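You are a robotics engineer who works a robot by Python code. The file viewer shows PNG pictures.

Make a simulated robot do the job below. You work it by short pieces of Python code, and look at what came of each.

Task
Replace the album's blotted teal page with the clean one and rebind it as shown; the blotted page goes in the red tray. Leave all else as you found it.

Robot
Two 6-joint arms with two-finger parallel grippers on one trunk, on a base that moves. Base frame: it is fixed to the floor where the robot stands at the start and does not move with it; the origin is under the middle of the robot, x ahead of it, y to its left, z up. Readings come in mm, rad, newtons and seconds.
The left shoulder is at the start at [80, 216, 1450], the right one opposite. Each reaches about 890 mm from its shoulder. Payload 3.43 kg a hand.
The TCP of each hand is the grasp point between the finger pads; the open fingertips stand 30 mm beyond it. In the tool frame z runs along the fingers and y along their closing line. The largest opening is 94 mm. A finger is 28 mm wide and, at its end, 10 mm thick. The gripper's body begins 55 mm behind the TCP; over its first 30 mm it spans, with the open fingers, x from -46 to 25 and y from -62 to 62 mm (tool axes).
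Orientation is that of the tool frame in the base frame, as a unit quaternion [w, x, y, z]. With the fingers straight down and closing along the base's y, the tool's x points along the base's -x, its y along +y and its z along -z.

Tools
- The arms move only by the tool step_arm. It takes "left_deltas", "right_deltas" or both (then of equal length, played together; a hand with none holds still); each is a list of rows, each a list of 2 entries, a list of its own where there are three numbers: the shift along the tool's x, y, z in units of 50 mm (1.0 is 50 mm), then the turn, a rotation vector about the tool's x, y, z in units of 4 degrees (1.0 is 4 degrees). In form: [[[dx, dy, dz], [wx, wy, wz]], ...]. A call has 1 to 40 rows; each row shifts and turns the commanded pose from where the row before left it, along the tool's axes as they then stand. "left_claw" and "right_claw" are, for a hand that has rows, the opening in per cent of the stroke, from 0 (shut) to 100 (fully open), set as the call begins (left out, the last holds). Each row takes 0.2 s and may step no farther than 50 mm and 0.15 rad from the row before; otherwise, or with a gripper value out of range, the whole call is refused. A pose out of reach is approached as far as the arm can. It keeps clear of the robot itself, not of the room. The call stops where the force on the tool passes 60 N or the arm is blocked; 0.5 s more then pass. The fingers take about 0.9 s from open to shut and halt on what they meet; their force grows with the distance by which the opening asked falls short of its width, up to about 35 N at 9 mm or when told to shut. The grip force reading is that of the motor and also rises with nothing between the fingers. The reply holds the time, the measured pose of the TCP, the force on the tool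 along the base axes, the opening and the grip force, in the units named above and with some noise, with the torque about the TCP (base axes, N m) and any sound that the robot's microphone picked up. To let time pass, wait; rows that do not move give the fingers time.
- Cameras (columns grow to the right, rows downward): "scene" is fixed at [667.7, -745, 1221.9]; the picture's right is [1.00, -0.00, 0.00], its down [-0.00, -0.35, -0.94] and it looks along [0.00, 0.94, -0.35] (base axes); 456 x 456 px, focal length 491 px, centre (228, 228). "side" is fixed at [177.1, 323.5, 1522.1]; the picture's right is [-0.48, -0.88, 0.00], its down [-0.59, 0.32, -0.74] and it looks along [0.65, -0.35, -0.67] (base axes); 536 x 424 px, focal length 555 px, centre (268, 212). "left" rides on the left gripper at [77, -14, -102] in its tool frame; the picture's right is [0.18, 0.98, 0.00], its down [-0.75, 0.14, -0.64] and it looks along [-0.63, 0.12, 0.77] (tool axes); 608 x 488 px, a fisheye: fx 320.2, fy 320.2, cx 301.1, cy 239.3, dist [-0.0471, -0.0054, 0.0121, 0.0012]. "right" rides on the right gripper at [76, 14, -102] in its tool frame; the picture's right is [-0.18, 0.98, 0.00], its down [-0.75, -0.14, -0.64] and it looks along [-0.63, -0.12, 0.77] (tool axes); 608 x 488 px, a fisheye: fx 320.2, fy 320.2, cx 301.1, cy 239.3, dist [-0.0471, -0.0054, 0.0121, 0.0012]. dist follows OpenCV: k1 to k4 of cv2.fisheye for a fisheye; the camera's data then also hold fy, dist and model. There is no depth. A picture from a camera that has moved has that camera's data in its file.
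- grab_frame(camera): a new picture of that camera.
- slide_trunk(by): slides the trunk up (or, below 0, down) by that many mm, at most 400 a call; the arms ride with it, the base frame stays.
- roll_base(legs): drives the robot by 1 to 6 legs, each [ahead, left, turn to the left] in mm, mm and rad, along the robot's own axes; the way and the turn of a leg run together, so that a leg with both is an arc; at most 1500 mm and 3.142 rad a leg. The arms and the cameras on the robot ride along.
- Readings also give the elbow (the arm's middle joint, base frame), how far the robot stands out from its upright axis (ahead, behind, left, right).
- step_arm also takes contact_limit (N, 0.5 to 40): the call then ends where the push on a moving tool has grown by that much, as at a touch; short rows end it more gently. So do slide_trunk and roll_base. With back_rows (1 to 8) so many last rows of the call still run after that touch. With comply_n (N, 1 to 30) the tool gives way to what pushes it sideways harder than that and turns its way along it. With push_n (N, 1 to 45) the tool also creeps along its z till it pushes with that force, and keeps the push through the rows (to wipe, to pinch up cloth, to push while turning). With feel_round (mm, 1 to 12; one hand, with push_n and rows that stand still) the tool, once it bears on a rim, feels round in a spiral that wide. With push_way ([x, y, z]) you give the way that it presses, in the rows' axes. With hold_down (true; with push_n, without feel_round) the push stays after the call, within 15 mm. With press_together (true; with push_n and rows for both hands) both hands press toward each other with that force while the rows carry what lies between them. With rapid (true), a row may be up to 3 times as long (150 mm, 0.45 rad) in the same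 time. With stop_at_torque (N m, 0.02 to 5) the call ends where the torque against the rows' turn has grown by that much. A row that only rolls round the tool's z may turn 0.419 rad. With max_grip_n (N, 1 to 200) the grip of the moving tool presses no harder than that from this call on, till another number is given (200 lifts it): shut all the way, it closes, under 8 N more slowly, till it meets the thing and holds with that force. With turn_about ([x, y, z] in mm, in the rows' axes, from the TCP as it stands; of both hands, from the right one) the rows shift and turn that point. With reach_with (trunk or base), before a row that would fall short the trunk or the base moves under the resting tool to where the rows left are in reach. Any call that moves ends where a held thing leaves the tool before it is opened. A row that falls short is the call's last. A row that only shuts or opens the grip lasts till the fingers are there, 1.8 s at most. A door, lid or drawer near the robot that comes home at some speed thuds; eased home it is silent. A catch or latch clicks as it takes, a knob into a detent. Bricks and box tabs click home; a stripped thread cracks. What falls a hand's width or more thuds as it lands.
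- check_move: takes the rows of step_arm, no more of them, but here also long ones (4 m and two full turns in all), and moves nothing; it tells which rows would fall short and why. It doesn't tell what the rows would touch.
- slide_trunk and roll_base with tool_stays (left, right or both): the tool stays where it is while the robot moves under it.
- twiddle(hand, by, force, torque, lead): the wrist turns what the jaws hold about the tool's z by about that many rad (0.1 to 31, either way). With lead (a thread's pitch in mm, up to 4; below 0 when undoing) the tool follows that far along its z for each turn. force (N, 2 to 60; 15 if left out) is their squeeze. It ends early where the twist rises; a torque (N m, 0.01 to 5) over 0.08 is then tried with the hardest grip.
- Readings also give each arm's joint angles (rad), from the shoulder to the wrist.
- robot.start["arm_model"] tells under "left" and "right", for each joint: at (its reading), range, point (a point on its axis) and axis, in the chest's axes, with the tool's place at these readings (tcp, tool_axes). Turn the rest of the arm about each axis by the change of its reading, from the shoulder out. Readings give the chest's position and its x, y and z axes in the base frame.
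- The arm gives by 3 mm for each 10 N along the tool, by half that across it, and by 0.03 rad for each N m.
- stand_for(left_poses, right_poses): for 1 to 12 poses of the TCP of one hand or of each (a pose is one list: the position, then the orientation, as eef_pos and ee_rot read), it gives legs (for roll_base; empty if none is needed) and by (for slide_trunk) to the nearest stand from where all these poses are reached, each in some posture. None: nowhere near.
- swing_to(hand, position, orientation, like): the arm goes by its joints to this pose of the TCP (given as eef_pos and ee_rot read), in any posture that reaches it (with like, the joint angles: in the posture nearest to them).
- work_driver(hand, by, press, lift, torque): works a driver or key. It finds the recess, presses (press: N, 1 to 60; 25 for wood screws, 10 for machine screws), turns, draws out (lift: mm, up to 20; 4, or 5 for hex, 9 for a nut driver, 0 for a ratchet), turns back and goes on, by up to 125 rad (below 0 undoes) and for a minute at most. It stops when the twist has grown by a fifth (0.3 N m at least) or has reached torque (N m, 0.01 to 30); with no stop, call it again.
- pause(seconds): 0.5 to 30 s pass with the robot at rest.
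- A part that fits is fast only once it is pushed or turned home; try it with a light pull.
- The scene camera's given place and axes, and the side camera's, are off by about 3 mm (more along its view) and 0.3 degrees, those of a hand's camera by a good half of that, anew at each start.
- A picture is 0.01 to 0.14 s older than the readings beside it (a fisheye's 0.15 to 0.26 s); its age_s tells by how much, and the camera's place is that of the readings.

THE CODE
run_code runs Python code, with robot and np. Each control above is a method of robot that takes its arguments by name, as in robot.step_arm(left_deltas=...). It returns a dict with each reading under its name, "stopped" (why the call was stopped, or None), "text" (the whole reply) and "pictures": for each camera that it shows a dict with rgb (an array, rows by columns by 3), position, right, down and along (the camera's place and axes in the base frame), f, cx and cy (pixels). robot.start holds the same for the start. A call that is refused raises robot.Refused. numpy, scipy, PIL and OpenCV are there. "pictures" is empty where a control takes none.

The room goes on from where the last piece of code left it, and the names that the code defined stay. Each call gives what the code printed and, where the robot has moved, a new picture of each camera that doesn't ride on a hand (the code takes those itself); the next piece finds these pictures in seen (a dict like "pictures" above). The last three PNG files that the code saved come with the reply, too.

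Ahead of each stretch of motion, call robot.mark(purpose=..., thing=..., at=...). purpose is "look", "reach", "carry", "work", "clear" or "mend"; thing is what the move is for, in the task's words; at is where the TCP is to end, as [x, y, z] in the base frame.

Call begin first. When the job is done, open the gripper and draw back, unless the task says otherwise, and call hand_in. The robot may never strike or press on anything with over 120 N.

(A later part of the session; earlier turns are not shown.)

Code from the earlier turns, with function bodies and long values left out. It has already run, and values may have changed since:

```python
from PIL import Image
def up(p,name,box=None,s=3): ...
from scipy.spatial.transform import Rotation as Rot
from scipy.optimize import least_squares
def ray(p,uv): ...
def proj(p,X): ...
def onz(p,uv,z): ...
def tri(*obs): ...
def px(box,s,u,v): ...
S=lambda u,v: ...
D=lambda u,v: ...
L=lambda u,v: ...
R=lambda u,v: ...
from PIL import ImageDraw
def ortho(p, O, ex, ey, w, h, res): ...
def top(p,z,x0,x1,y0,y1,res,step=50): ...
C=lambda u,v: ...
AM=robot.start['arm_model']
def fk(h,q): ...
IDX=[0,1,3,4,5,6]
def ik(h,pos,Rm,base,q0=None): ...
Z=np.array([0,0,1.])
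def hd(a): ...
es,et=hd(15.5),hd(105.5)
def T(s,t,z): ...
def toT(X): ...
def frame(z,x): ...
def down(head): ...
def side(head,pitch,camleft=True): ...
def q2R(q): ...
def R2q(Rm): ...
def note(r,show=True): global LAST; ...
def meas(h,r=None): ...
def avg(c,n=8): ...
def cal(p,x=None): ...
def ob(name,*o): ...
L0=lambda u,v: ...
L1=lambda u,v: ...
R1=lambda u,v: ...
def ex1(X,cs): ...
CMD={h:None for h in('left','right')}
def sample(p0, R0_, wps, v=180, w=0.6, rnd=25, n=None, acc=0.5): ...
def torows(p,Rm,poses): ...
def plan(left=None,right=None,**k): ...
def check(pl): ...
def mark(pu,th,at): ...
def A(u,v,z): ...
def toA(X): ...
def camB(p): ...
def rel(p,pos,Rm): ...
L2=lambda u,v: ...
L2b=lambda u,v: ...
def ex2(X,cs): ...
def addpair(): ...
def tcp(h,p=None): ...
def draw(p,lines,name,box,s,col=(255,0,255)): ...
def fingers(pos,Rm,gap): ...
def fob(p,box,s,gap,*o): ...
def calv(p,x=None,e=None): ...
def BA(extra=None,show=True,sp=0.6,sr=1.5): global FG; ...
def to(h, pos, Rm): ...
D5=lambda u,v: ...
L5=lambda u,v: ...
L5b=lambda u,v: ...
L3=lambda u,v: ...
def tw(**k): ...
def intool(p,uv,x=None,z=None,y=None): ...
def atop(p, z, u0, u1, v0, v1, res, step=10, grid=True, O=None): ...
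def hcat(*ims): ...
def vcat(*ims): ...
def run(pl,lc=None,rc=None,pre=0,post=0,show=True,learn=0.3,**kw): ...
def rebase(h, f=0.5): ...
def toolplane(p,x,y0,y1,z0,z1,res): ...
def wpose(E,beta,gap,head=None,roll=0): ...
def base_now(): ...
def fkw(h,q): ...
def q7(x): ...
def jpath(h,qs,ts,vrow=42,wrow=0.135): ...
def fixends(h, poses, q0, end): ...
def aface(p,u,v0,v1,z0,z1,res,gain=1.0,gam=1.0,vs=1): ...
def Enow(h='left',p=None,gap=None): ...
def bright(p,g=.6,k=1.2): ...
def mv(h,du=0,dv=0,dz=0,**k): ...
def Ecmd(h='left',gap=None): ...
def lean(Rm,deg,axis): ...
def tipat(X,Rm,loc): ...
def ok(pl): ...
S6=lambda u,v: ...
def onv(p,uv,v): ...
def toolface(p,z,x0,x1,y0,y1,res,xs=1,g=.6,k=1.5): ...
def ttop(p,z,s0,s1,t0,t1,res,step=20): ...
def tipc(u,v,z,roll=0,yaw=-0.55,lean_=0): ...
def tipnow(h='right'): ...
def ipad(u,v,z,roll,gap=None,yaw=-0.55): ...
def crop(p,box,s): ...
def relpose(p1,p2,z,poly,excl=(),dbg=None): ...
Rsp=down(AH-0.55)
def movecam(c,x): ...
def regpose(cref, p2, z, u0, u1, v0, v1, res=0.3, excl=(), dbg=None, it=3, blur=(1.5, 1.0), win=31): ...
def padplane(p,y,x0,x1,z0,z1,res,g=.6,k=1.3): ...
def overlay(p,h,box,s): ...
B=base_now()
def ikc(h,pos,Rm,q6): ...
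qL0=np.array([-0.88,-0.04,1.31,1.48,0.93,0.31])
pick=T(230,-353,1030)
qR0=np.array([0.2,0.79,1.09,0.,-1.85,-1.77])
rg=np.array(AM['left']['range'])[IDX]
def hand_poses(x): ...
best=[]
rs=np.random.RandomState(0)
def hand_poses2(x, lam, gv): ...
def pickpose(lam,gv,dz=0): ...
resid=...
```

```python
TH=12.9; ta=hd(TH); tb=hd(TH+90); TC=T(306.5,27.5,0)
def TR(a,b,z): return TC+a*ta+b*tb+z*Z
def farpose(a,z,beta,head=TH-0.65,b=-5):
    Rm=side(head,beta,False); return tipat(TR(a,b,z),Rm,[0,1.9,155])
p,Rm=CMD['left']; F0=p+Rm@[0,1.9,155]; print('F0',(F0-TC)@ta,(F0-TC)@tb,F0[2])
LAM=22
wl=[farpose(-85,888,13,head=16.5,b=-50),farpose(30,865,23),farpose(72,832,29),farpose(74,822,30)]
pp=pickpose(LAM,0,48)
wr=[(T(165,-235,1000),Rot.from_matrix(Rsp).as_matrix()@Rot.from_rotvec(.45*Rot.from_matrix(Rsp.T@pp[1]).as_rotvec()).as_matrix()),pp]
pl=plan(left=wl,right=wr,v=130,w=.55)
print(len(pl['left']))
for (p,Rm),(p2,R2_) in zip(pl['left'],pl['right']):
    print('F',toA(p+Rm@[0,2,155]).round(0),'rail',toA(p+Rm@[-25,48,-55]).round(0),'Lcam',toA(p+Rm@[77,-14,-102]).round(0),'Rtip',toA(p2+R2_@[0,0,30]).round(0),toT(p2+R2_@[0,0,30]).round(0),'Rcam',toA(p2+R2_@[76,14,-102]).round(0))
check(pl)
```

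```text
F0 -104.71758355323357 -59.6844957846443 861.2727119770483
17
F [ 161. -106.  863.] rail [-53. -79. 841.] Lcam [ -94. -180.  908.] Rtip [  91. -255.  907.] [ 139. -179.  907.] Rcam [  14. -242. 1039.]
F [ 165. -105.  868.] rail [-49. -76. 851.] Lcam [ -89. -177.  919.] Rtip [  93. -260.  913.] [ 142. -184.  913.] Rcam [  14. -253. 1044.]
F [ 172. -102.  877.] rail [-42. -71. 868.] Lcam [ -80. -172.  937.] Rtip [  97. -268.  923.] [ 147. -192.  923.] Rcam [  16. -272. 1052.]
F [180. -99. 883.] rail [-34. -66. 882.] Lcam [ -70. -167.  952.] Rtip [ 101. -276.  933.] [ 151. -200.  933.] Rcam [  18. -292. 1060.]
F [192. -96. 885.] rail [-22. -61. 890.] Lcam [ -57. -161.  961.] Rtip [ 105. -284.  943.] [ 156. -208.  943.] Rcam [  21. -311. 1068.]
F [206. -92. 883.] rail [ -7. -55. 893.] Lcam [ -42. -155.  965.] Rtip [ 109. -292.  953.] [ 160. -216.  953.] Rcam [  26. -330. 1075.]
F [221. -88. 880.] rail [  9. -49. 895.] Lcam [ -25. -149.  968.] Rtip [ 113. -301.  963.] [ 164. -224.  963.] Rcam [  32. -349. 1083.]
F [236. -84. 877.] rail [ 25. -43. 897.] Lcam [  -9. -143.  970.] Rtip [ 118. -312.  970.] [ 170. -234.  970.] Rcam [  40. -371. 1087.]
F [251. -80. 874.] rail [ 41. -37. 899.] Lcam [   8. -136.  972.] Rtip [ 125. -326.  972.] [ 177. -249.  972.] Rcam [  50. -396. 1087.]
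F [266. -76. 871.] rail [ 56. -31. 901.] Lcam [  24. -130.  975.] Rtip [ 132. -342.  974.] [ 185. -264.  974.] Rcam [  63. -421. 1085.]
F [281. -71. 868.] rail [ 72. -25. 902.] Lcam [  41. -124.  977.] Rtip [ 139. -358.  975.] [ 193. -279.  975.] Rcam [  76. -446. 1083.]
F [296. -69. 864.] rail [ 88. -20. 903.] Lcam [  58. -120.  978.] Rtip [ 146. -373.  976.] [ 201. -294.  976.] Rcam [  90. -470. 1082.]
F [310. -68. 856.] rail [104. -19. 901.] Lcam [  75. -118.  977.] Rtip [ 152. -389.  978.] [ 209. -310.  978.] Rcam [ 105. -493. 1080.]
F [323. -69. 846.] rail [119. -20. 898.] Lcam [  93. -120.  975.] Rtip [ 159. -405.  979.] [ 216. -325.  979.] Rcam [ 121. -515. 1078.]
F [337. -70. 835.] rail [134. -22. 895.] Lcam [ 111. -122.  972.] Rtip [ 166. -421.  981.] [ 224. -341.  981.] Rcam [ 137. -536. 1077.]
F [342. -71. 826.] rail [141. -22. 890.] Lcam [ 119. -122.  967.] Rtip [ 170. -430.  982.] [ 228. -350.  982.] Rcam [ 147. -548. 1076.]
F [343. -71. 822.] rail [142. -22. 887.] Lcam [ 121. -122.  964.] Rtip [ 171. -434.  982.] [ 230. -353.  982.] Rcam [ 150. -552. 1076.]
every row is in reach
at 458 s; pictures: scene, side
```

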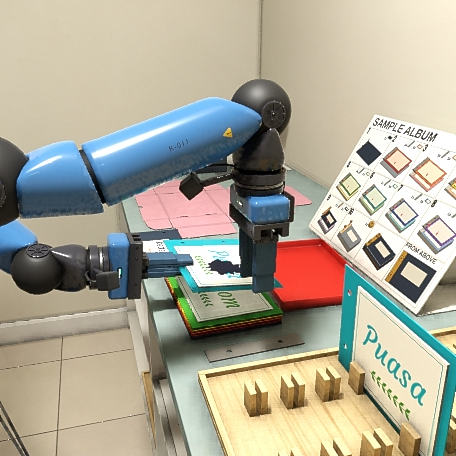

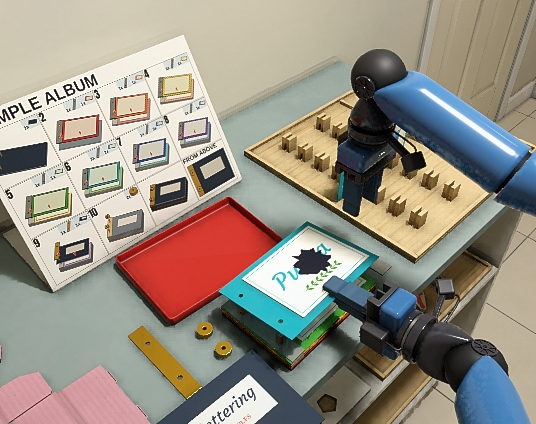

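```python
mark('carry','blotted teal page, to the red tray',pl['left'][-1][0])
r=run(ok(pl),rc=26,post=1)
ps=avg('side',3); pc=avg('scene',3); pr15=avg('right',4); pl14=avg('left',3)
Image.fromarray(bright(pr15,.7,1.1)).resize((1216,976),Image.LANCZOS).save('r.png')
Image.fromarray(bright(pl14,.8,1.)).resize((1216,976),Image.LANCZOS).save('l.png')
hcat(crop(ps['rgb'],(90,150,330,360),3.3),crop(pc['rgb'],(190,160,456,400),2.9)).save('a.png')
```

```text
t 461.6 wall 6 stopped: None
  left [761.5  91.8 902.4] A [210.9 -55.5 902.4] err [0.5 0.  1.3] [-3.  3.  3.] F [-0.2, 0.5, -1.0] T [-0.05, 0.0, 0.04] gap 3.4 gf 35.2 q [-0.36  0.3   0.    1.21  2.61  0.54 -0.95]
  right [ 845.8 -289.6 1011.1] A [ 167.5 -443.7 1011.1] err [-3.2 -0.1  1.3] [ 4. -2. -4.] F [0.3, 0.8, 0.0] T [-0.02, -0.01, 0.03] gap 26.2 gf 0.0 q [ 0.34  0.86  0.    0.86  0.38 -1.83 -1.83]
at 462 s; pictures: scene, side, r.png, l.png, a.png
```

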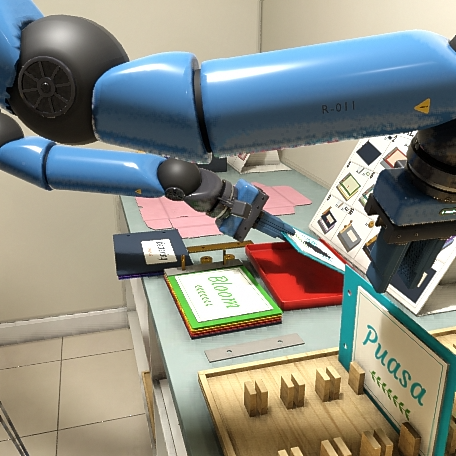

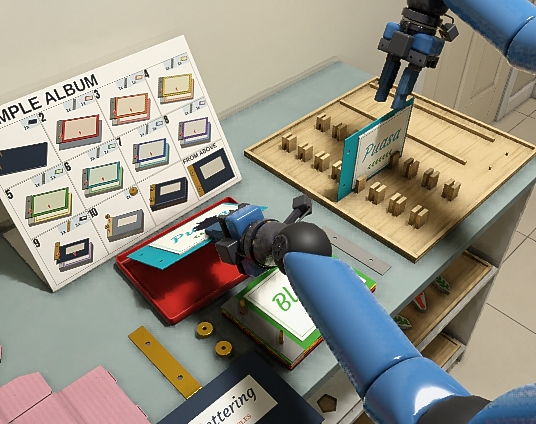

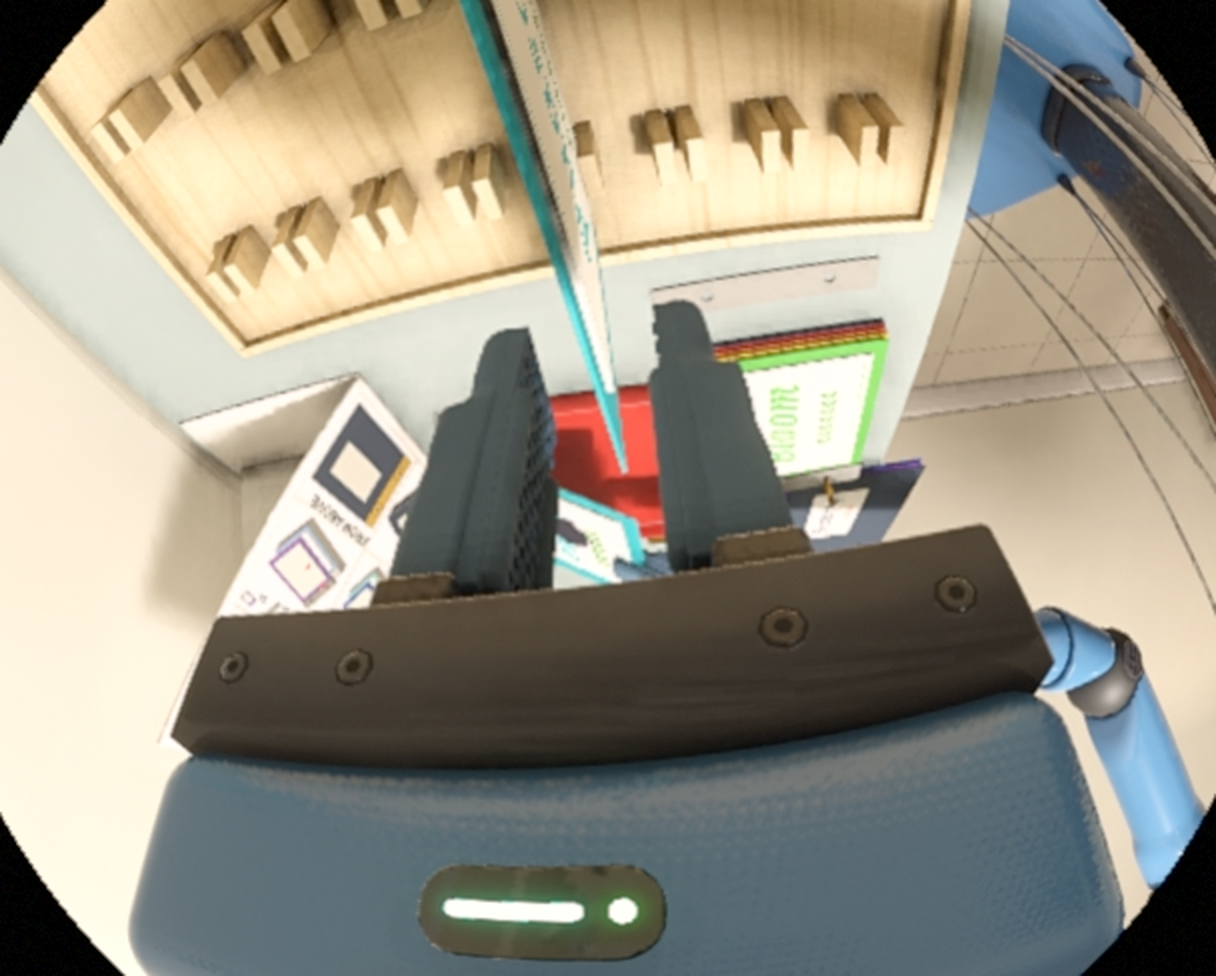

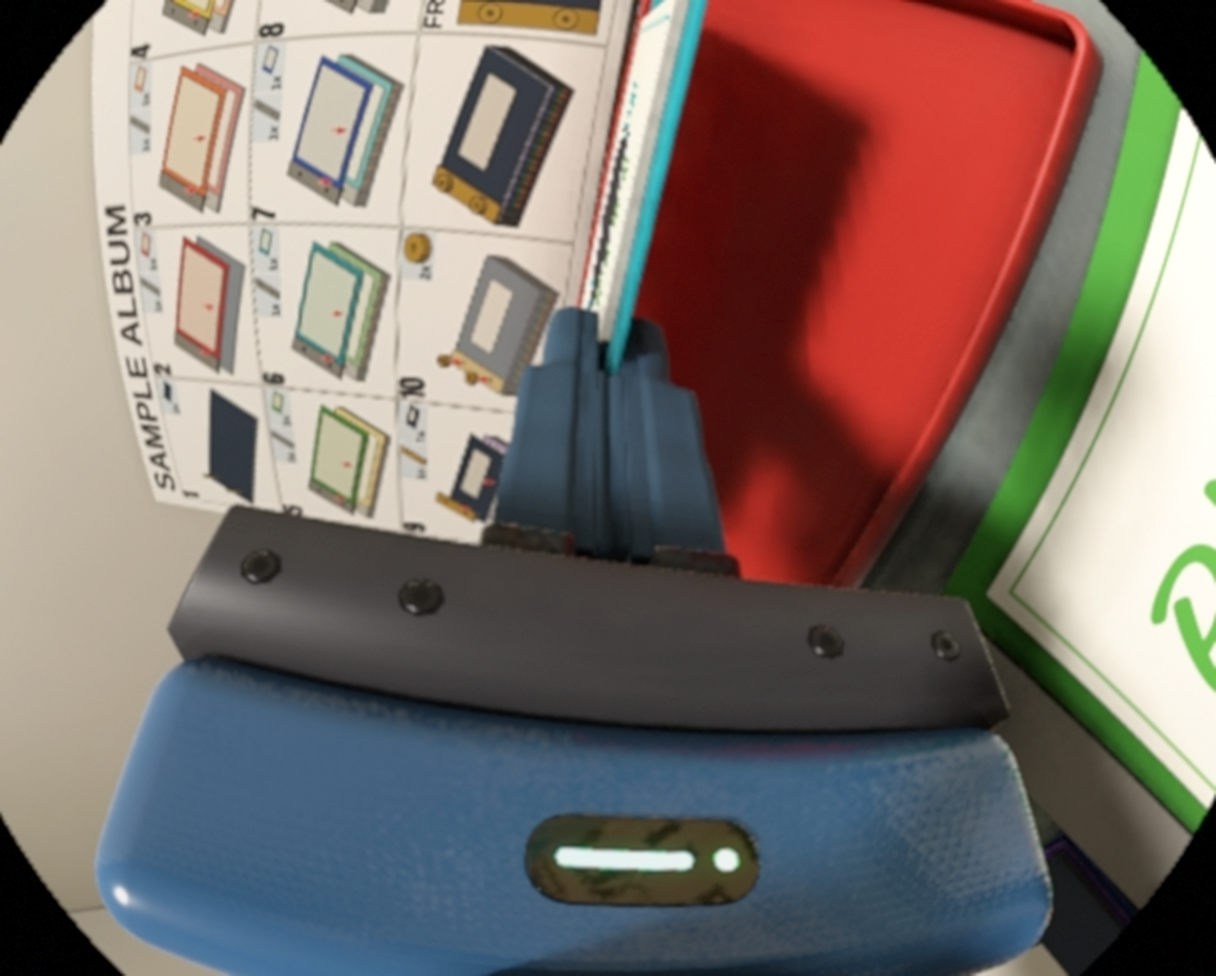

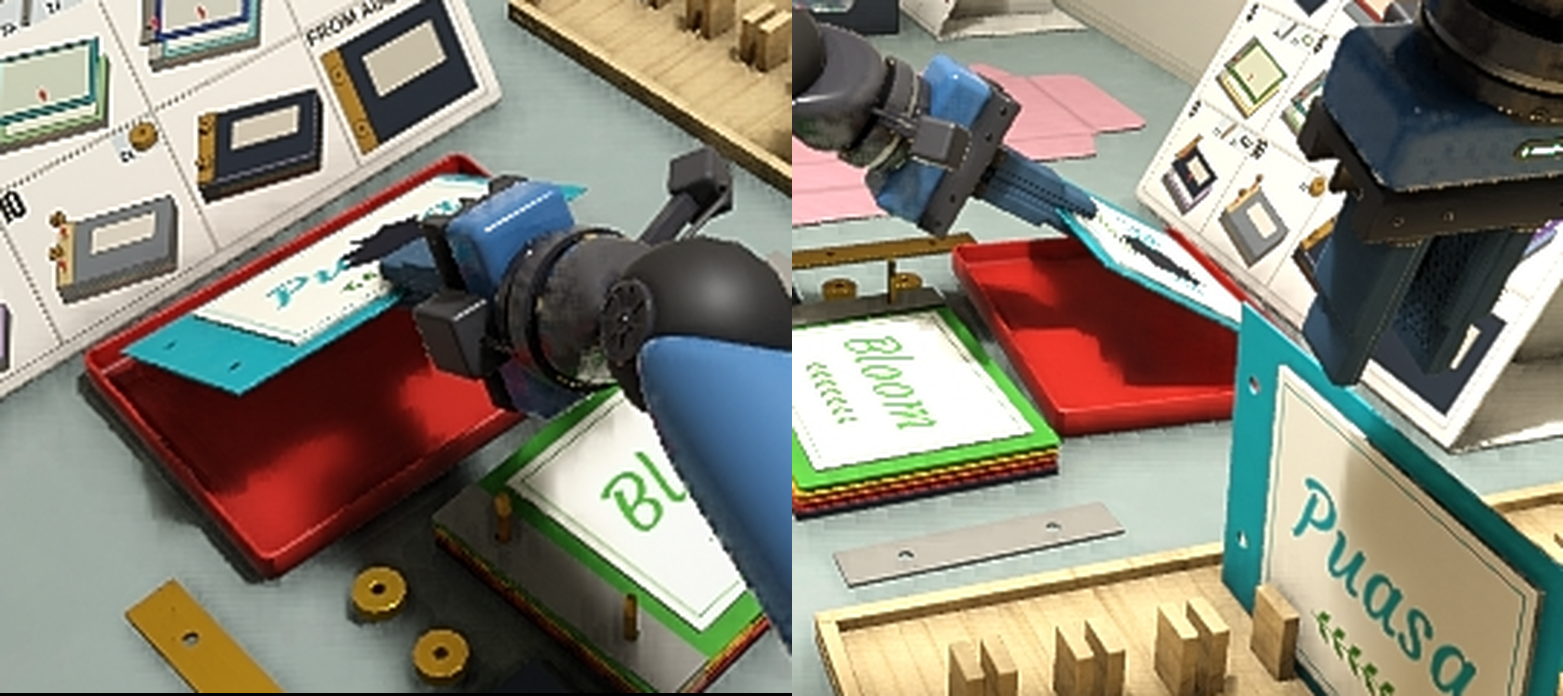

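```python
def gtop(p,z,O,ea,a0,a1,b0,b1,res,step=20,g=1):
    eb=np.cross(Z,ea); P=lambda a,b:np.array([O[0],O[1],z])+a*ea+b*eb
    arr=ortho(p,P(a1,b1),-eb,-ea,b1-b0,a1-a0,res); im=Image.fromarray((np.clip((arr/255.)**g,0,1)*255).astype(np.uint8)); d=ImageDraw.Draw(im)
    for a in np.arange(np.ceil(a0/step)*step,a1+.1,step):
        y=(a1-a)/res; d.text((2,y-5),str(int(a)),fill=(255,0,255))
        for b in np.arange(np.ceil(b0/step)*step,b1+.1,step):
            x=(b1-b)/res; d.line([(x-3,y),(x+3,y)],fill=(255,255,0)); d.line([(x,y-3),(x,y+3)],fill=(255,255,0))
    for b in np.arange(np.ceil(b0/step)*step,b1+.1,step): d.text(((b1-b)/res-8,2),str(int(b)),fill=(255,0,255))
    return im
vcat(gtop(cal(ps),822,TC,ta,20,110,-140,140,0.25),gtop(cal(pl14),818,TC,ta,-110,0,-140,140,0.25,g=.6)).save('a.png')
# clean page: level ortho at its top edge, and its face
vcat(ttop(cal(pr15),954,200,260,-470,-230,0.2,10),ttop(cal(pr15),950,200,260,-470,-230,0.2,10)).save('b.png')
```

```text
at 462 s; pictures: a.png, b.png
```

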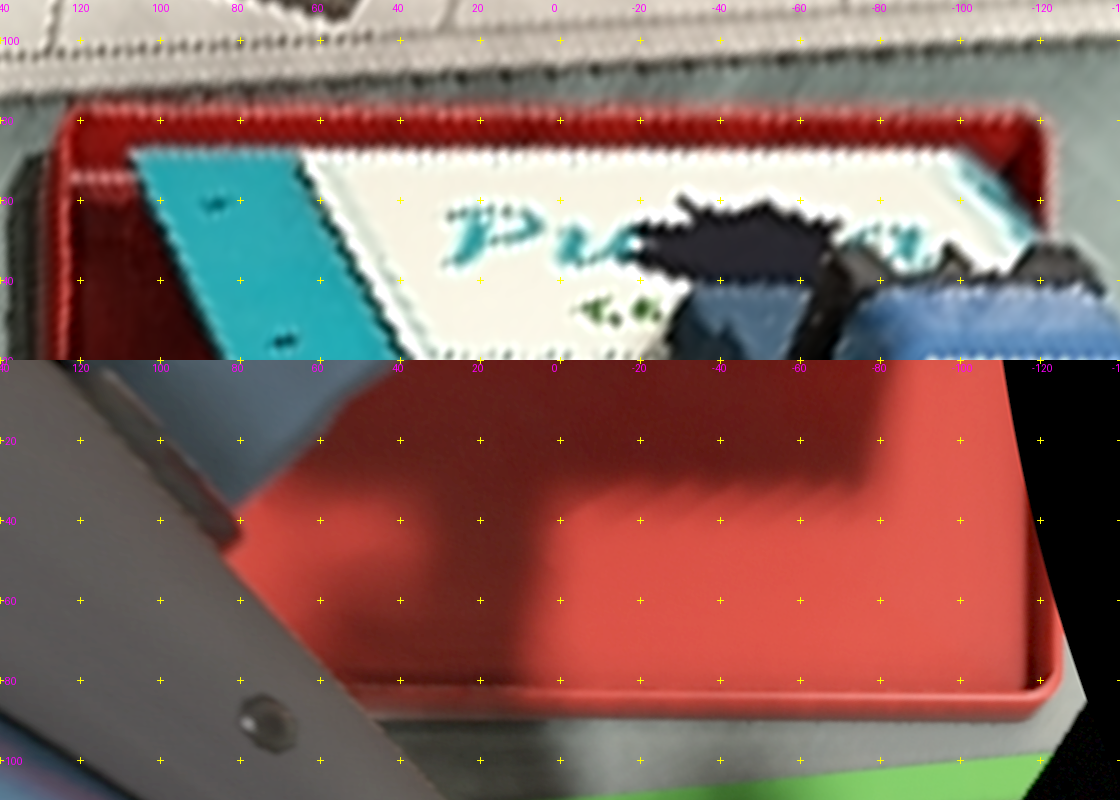

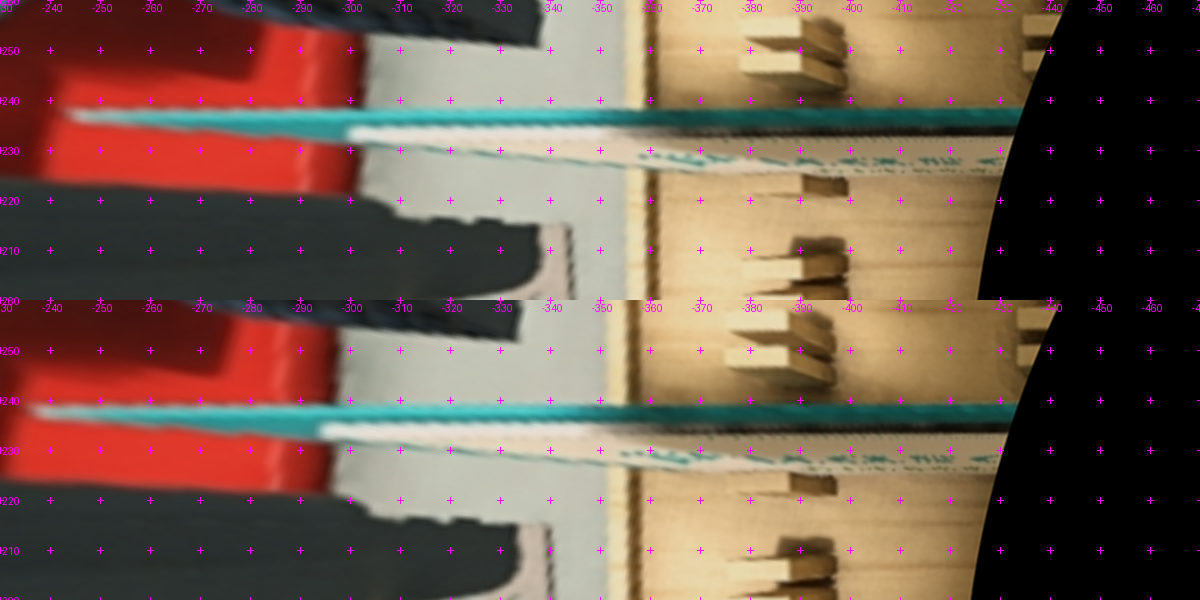

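```python
e=farpose(77.5,803.5,30,b=-7.5)
pl=plan(left=[e],v=30,acc=.4)
r=run(ok(pl))
def arc(th,be,d,g=20,head=TH-.65):
    t_=np.radians(th);b_=np.radians(be); a=77.5-146*np.cos(t_)+d*np.cos(b_); z=803+146*np.sin(t_)-d*np.sin(b_)
    return wpose(TR(a,-7.5+1.2,z),be,g,head=head)
fs=[.04,.13,.27,.43,.59,.74,.87,.96,1]
rows=[CMD['left']]*2+[arc(26.3-19*f,30+12*f,21-13*f,head=TH-.65+2*f) for f in fs]
p,Rm=rows[-1]; rows+=[(p-Rm[:,2]*d,Rm) for d in(2,6,12,22,34,42)]
print([np.round([(q+R_@[0,10.25,30]-TC)@ta,(q+R_@[0,10.25,30])[2]],1).tolist() for q,R_ in rows])
mark('clear','blotted teal page in the red tray',rows[-1][0])
r=run(ok({'left':rows}),lc=20,post=1)
GAP=20
ps=avg('side',3); pc=avg('scene',3); pl15=avg('left',3); pr15=avg('right',6)
Image.fromarray(bright(pl15,.8,1.)).resize((1216,976),Image.LANCZOS).save('l.png')
hcat(crop(ps['rgb'],(90,150,330,360),3.3),crop(pc['rgb'],(190,160,456,400),2.9)).save('a.png')
hcat(crop(bright(pr15),(292,216,332,256),12),crop(pc['rgb'],(330,250,370,290),12),crop(ps['rgb'],(325,118,365,158),12)).save('b.png')
```

```text
t 463.0 wall 2 stopped: None
  left [766.9  91.4 885.2] A [215.9 -57.7 885.2] err [1.9 1.3 2.6] [-3.  2.  4.] F [0.1, -0.6, -0.5] T [0.0, 0.05, -0.03] gap 3.4 gf 34.8 q [-0.36  0.32  0.    1.11  2.54  0.48 -0.87]
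[[-34.9, 858.8], [-34.9, 858.8], [-36.6, 855.6], [-39.6, 851.9], [-44.0, 846.1], [-48.7, 839.6], [-52.8, 833.0], [-56.3, 826.8], [-59.0, 821.5], [-60.7, 817.8], [-61.4, 816.2], [-62.9, 817.5], [-65.8, 820.2], [-70.3, 824.2], [-77.7, 830.9], [-86.6, 838.9], [-92.6, 844.3]]
t 467.1 wall 5 stopped: None
  left [714.6  78.  874.5] A [162.1 -53.4 874.5] err [0.2 0.9 2.5] [ 3. -1.  4.] F [0.1, 0.6, 0.0] T [0.02, -0.02, 0.03] gap 20.1 gf 0.1 q [-0.4   0.23  0.    1.31  2.74  0.79 -1.02]
at 467 s; pictures: scene, side, l.png, a.png, b.png
```

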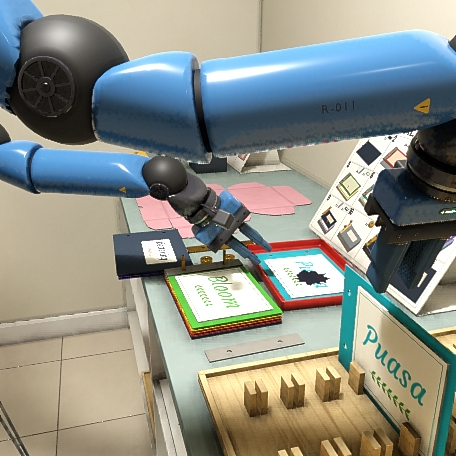

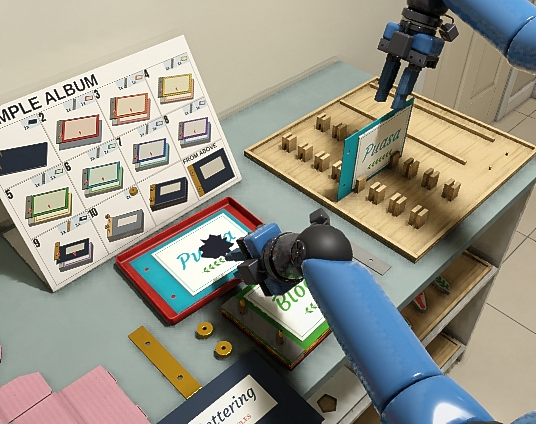

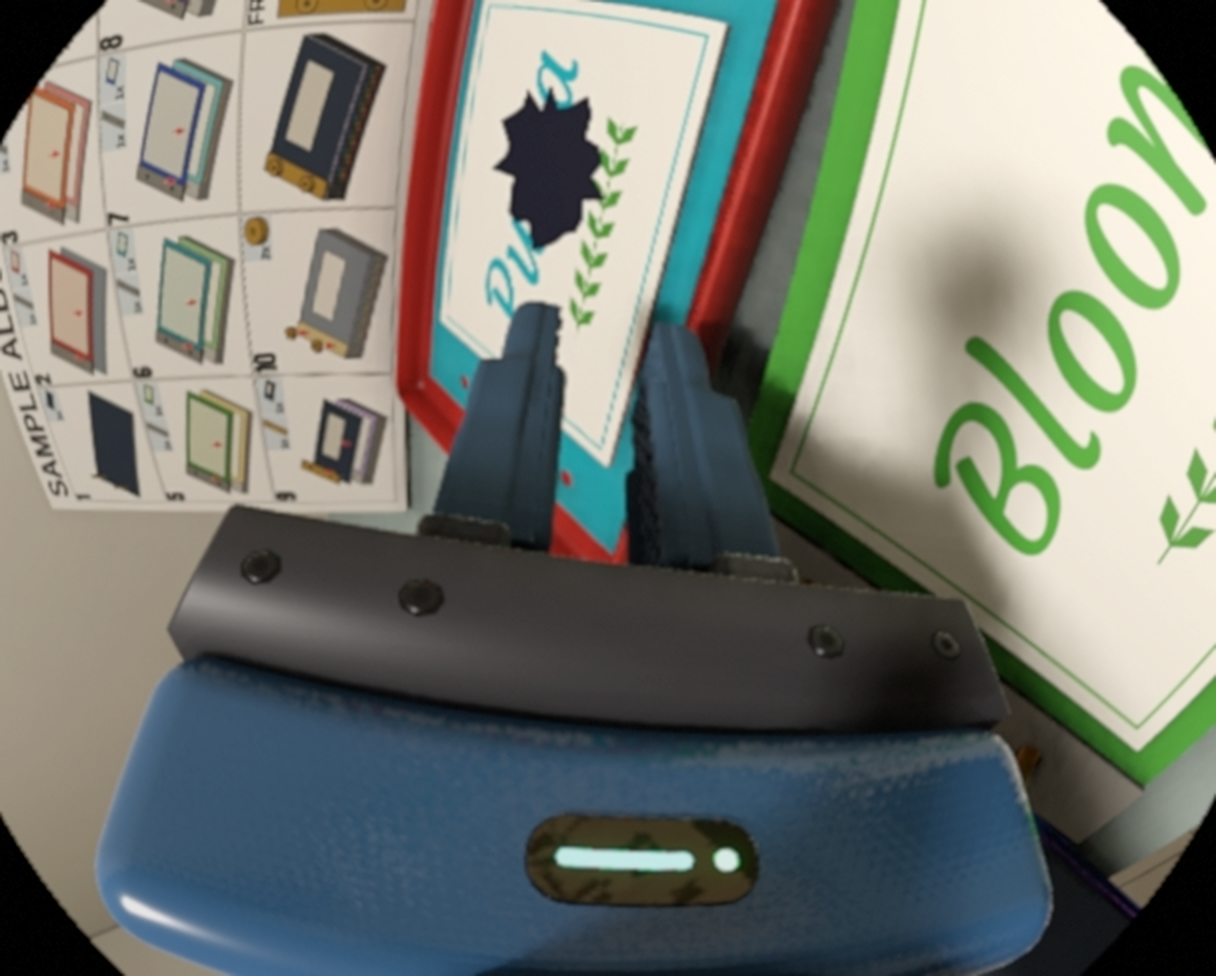

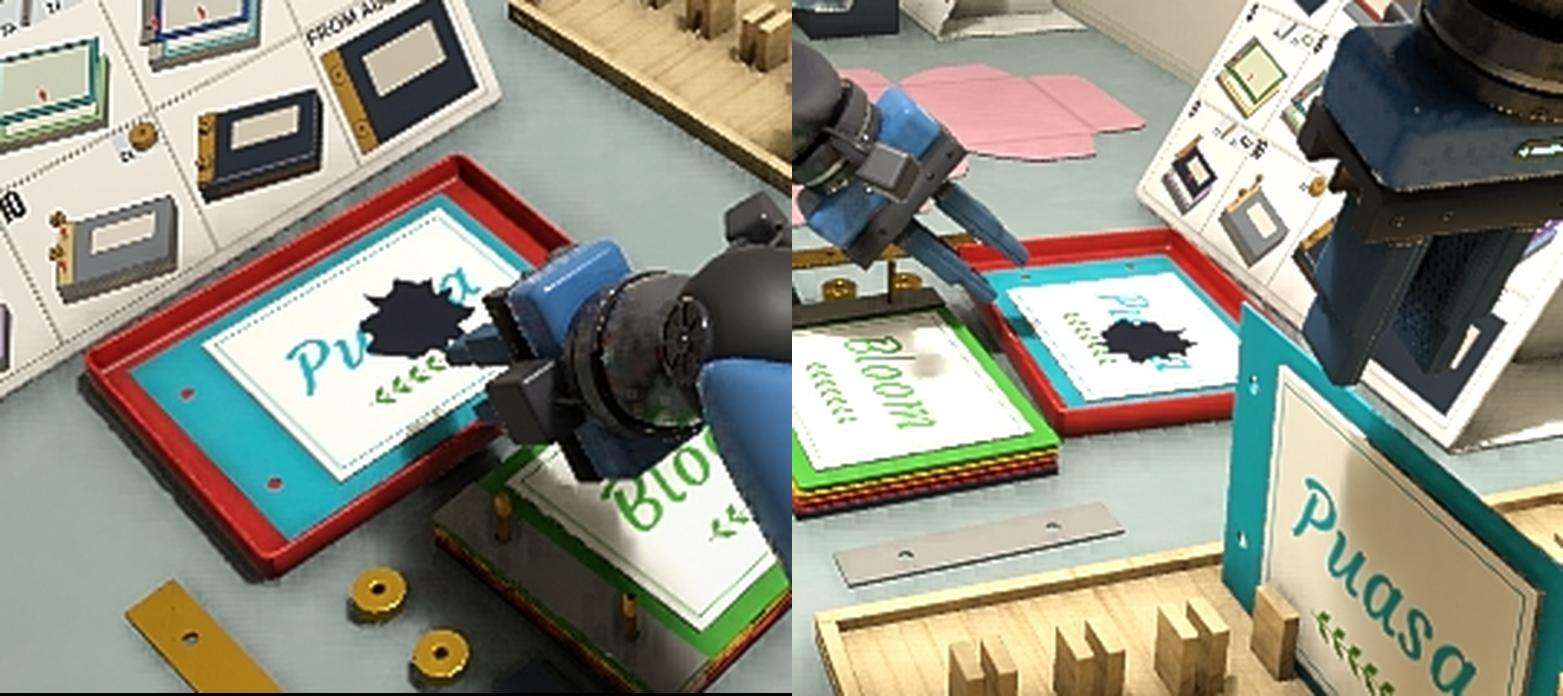

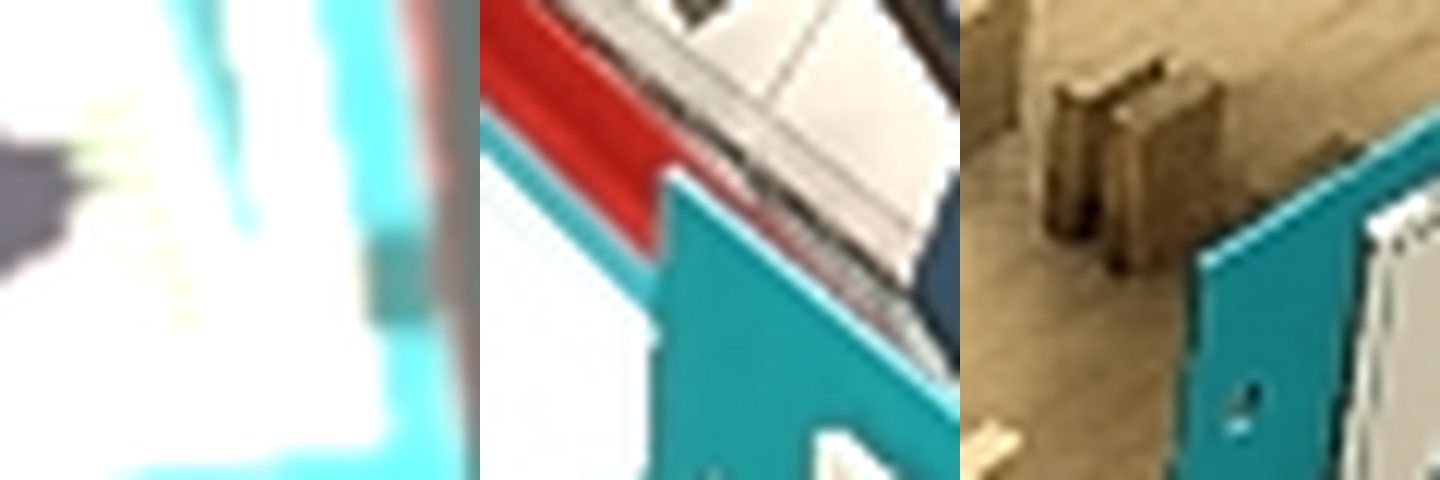

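```python
o1=(cal(pr15),px((292,216),12,250,232)); o2=(cal(pc),px((330,250),12,190,172)); o3=(cal(ps),px((325,118),12,243,260))
for ob in((o1,o2,o3),(o1,o3),(o2,o3)):
    X,e=tri(*ob); print(toT(X),e)
pos,Rm=tcp('right',pr15); print('tip',toT(pos+Rm@[0,0,30]),'cmd',toT(CMD['right'][0]+CMD['right'][1]@[0,0,30]))
P=[toT(tcp('right')[0]) for i in range(3)]; print(P)
vcat(ttop(cal(pr15),954,200,260,-470,-230,0.2,10),gtop(cal(ps),804,TC,ta,-100,100,-140,140,0.35)).save('b.png')
```

```text
[ 235.2 -246.6  954.4] [[1.8, -0.4], [0.9, -0.2], [-0.3, 0.1]]
[ 236.  -247.5  954.5] [[0.8, -0.7], [-0.3, -0.3]]
[ 234.2 -246.7  954.6] [[0.2, -0.2], [0.1, 0.2]]
tip [ 229.1 -352.3  984.6] cmd [ 230. -353.  982.]
[array([ 229. , -363.6, 1012.4]), array([ 229. , -363.6, 1012.4]), array([ 229. , -363.6, 1012.4])]
at 467 s; pictures: b.png
```

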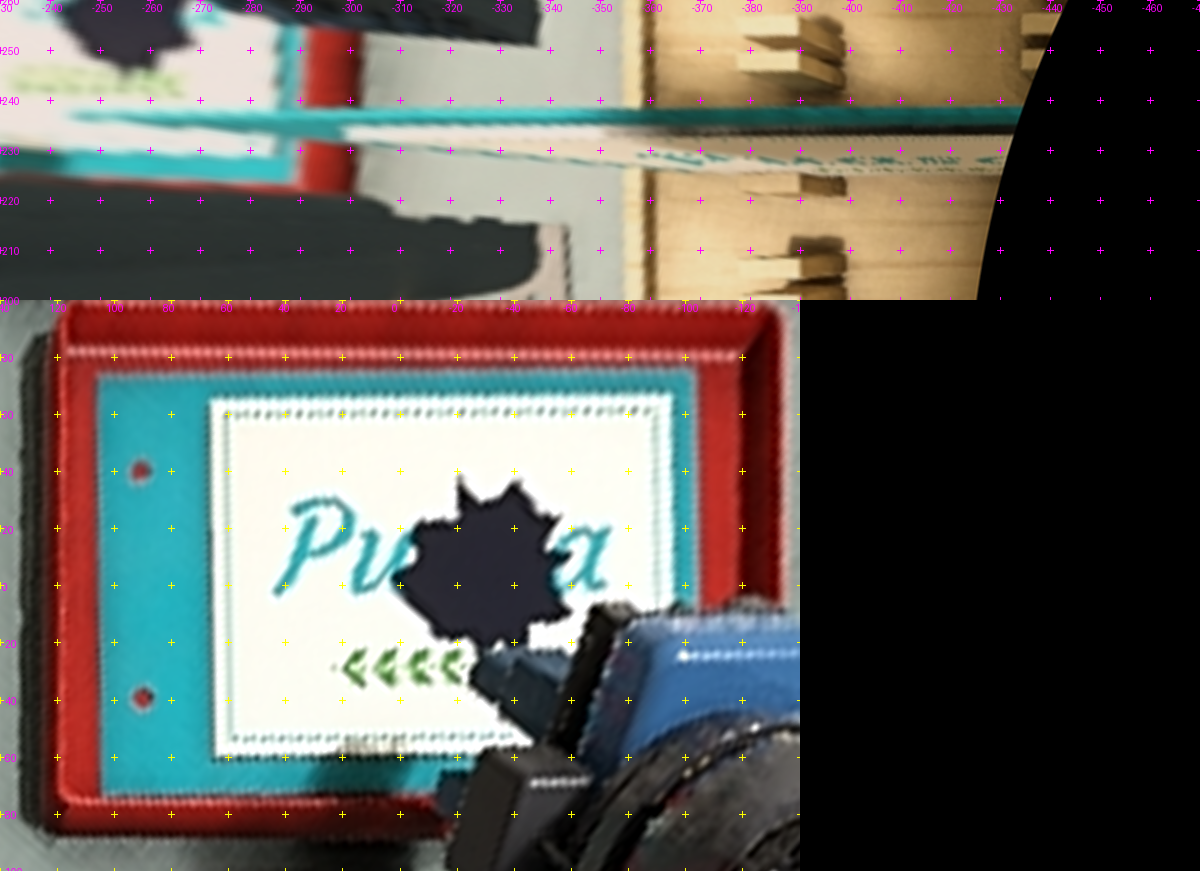

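```python
lam=22; gv=0
q1=ikc('right',*pickpose(lam,gv,60),qR0)
def resid(y):
    x=y[:6]; qL=y[6:12]; qR=y[12:]
    (pL,RL),(pR,RR)=hand_poses2(x,lam,gv)
    a,b,_=fkw('left',q7(qL)); c,d,_=fkw('right',q7(qR))
    mar=lambda q:np.maximum(0,np.maximum(rg[:,0]+np.array([.25,.25,.4,.25,.2,.25])-q,q-rg[:,1]+.2))
    W=np.array([1.5,1.5,1.5,1,1,.7])
    return np.r_[a-pL,200*Rot.from_matrix(b.T@RL).as_rotvec(),c-pR,200*Rot.from_matrix(d.T@RR).as_rotvec(),W*(qL-qL0)*2,W*(qR-q1)*2,60*mar(qL),60*mar(qR),30*max(0,.5-qL[4]),.5*max(0,1030-x[2]),x[5]/8]
y0=np.r_[T(102,111,1030),2,46,-7,-0.15,0.04,0.81,-0.06,1.52,1.76,-0.35,1.17,0.4,0.7,-1.81,-0.68]
r_=least_squares(resid,y0,x_scale=np.r_[100,100,100,30,30,30,np.ones(12)],max_nfev=80)
print(round(r_.cost,1),toT(r_.x[:3]).round(0),r_.x[3:6].round(0),r_.x[6:12].round(2),r_.x[12:].round(2))
HX=r_.x[:6].copy(); qLH=r_.x[6:12].copy(); qRH=r_.x[12:].copy()
for h,q in(('left',qLH),('right',qRH)):
    p,Rm,pts=fkw(h,q7(q)); print(h,toT(p).round(0),[toT(x).round(0).tolist() for x in pts],'cam',toT(p+Rm@[77,0,-102]).round(0))
```

```text
17.8 [ 133.  105. 1030.] [-6. 46. -1.] [-0.06  0.11  0.81 -0.22  1.49  1.84] [-0.29  1.11  0.43  0.79 -1.82 -0.64]
left [ 81. 126. 971.] [[-356.0, 197.0, 1503.0], [-356.0, 197.0, 1401.0], [-344.0, 196.0, 1293.0], [-280.0, 192.0, 1044.0], [-222.0, 189.0, 953.0], [-51.0, 178.0, 822.0], [-6.0, 160.0, 873.0]] cam [-14.  81. 898.]
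right [ 181.   74. 1088.] [[-356.0, -234.0, 1503.0], [-356.0, -234.0, 1401.0], [-263.0, -206.0, 1353.0], [-29.0, -136.0, 1273.0], [67.0, -107.0, 1233.0], [274.0, -45.0, 1227.0], [242.0, -4.0, 1180.0]] cam [ 182.  -44. 1137.]
at 467 s; pictures: none, as the robot has not moved
```

```python
def solveH(lam,sg,y0,zw=915):
    q1=ikc('right',*pickpose(lam,0,60),qR0)
    def resid(y):
        x=y[:6]; qL=y[6:12]; qR=y[12:]
        (pL,RL),(pR,RR)=hand_poses2(x,lam,0)
        a,b,pt=fkw('left',q7(qL)); c,d,_=fkw('right',q7(qR))
        mar=lambda q:np.maximum(0,np.maximum(rg[:,0]+np.array([.25,.25,.4,.25,.2,.25])-q,q-rg[:,1]+.2))
        W=np.array([1.5,1.5,1.5,1,1,.7])
        return np.r_[a-pL,200*Rot.from_matrix(b.T@RL).as_rotvec(),c-pR,200*Rot.from_matrix(d.T@RR).as_rotvec(),W*(qL-qL0)*2,W*(qR-q1)*2,60*mar(qL),60*mar(qR),30*max(0,.5-sg*qL[4]),.5*max(0,1030-x[2]),x[5]/8,.5*max(0,zw-pt[5][2])]
    r_=least_squares(resid,y0,x_scale=np.r_[100,100,100,30,30,30,np.ones(12)],max_nfev=80)
    print(lam,round(r_.cost,1),toT(r_.x[:3]).round(0),r_.x[3:6].round(0),r_.x[6:12].round(2),r_.x[12:].round(2))
    for h,q in(('left',r_.x[6:12]),('right',r_.x[12:])):
        p,Rm,pts=fkw(h,q7(q)); print('   ',h,toT(p).round(0),[toT(x).round(0).tolist() for x in pts[3:]],'cam',toT(p+Rm@[77,0,-102]).round(0))
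    return r_.x
y22=solveH(22,1,r_.x); y28=solveH(28,1,r_.x)
for l in(22,26,28,30):
    p_,R_=pickpose(l,2,2); print(l,ikc('right',p_+6.2*es,R_,[0.33,0.88,0.68,0.33,-1.66,-1.89]))
```

```text
22 19.6 [ 206.  104. 1149.] [-15.  55.   2.] [-0.02  0.28  0.93 -0.29  1.39  2.02] [-0.27  1.32  0.43  0.74 -1.82 -0.51]
    left [ 165.  128. 1082.] [[-221.0, 194.0, 1062.0], [-139.0, 192.0, 992.0], [62.0, 188.0, 915.0], [97.0, 168.0, 972.0]] cam [ 77.  91. 998.]
    right [ 241.   71. 1215.] [[-9.0, -137.0, 1347.0], [94.0, -109.0, 1329.0], [298.0, -52.0, 1368.0], [279.0, -10.0, 1316.0]] cam [ 220.  -44. 1266.]
28 16.7 [ 211.   75. 1140.] [-11.  52.   0.] [-0.11  0.24  0.98 -0.22  1.29  1.91] [-0.21  1.29  0.43  0.82 -1.82 -0.57]
    left [ 165.   97. 1076.] [[-233.0, 184.0, 1058.0], [-151.0, 175.0, 989.0], [51.0, 153.0, 915.0], [90.0, 134.0, 970.0]] cam [ 74.  56. 996.]
    right [ 249.   41. 1202.] [[-5.0, -161.0, 1334.0], [98.0, -139.0, 1313.0], [307.0, -95.0, 1344.0], [287.0, -49.0, 1296.0]] cam [ 228.  -78. 1245.]
22 [ 0.34  0.94  0.55  0.36 -1.62 -1.92]
26 [ 0.36  1.02  0.37  0.42 -1.56 -1.97]
28 [ 0.37  1.08  0.22  0.45 -1.5  -2.02]
30 None
at 467 s; pictures: none, as the robot has not moved
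```

```python
p,Rm=CMD['right']
tg=p+7.1*es-2.5*et-48.6*Z
mark('reach','clean teal page',tg)
pl=plan(right=[(p+7.1*es-1.5*et-18*Z,Rm),(tg,Rm)],v=55,rnd=10)
r=run(ok(pl),post=1)
pr16=avg('right',4); pc=avg('scene',3); ps=avg('side',3)
pos,Rm=tcp('right',pr16); print('tip',toT(pos+Rm@[0,0,30]))
hcat(crop(bright(pr16,.7,1.1),(200,60,400,300),3.4),crop(bright(pc,.7,1.1),(330,230,456,400),4.8)).save('a.png')
ttop(cal(pr16),954.5,200,260,-470,-230,0.2,10).save('b.png')
```

```text
t 469.0 wall 2 stopped: None
  right [ 855.8 -288.6  963.7] A [ 177.3 -446.   963.7] err [-0.7  1.4  2.5] [ 4. -2. -4.] F [-0.3, -0.4, 0.0] T [0.0, -0.03, -0.02] gap 26.2 gf 0.1 q [ 0.34  0.94  0.    0.56  0.37 -1.62 -1.91]
tip [ 237.7 -354.3  935.8]
at 469 s; pictures: scene, side, a.png, b.png
```

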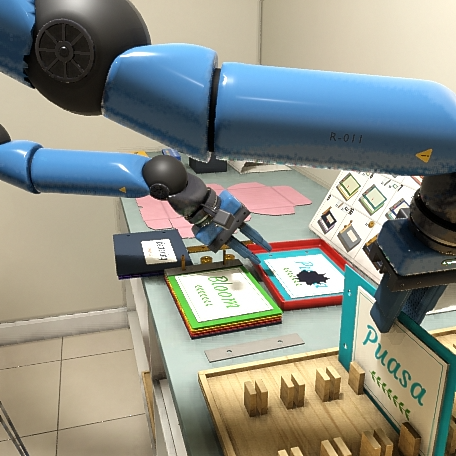

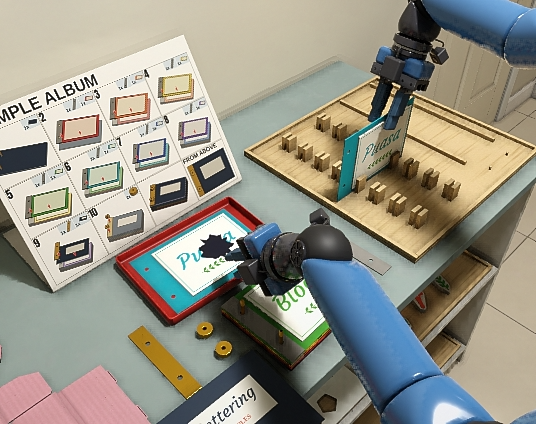

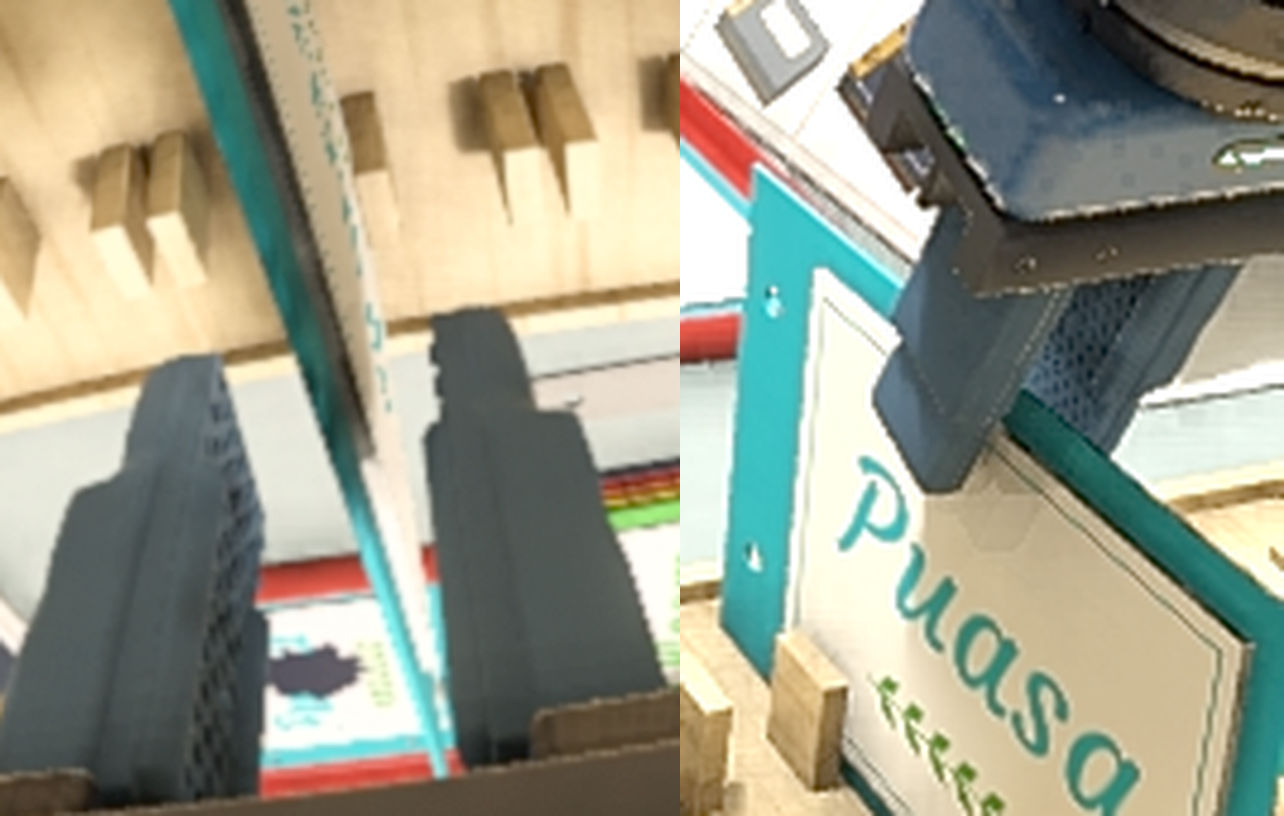

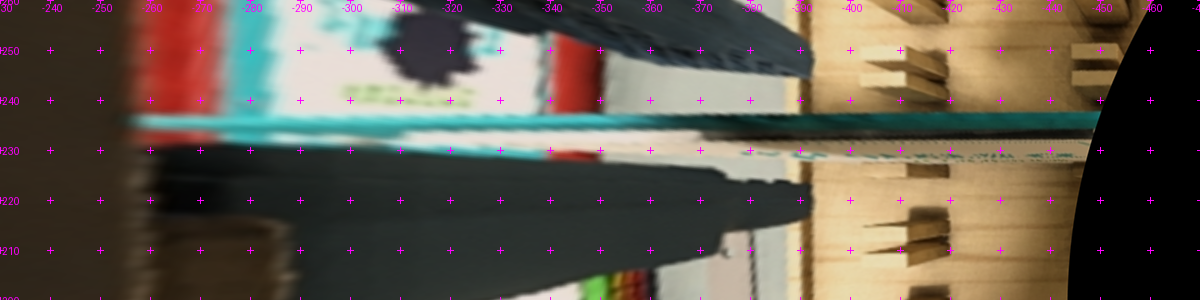

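```python
p,Rm=CMD['right']
pl={'right':[(p-es*d,Rm) for d in(1.2,2.2,2.2,2.2)]}
r=run(ok(pl),rc=0,post=2,max_grip_n=32)
if r['stopped'] is None and 2<r['right_finger_gap']<6:
    p,Rm=CMD['right']; mark('carry','clean teal page',p+55*Z)
    pl=plan(right=[(p+55*Z,Rm)],v=45,acc=.5)
    r=run(ok(pl),post=1)
pr17=avg('right',2); pc=avg('scene',2); ps=avg('side',2)
hcat(crop(bright(pr17,.7,1.1),(200,60,400,300),3.4),crop(bright(pc,.7,1.1),(310,200,456,456),3.2)).save('a.png')
```

```text
t 471.0 wall 2 stopped: None
  right [ 853.  -289.4  963.2] A [ 174.4 -445.9  963.2] err [-1.4  1.2  2. ] [-0.  9. 10.] F [-0.4, -0.36, 0.24] T [-0.1, 0.31, 0.39] gap 4.5 gf 35.2 q [ 0.34  0.93  0.    0.56  0.36 -1.64 -1.92]
t 473.8 wall 3 stopped: None
  right [ 852.8 -290.2 1017. ] A [ 173.9 -446.6 1017. ] err [-1.6  0.4  0.8] [ 1. -3. -2.] F [-0.1, 0.2, -1.1] T [0.01, 0.0, 0.0] gap 4.3 gf 35.2 q [ 0.34  0.89  0.    0.82  0.38 -1.82 -1.83]
at 474 s; pictures: scene, side, a.png
```

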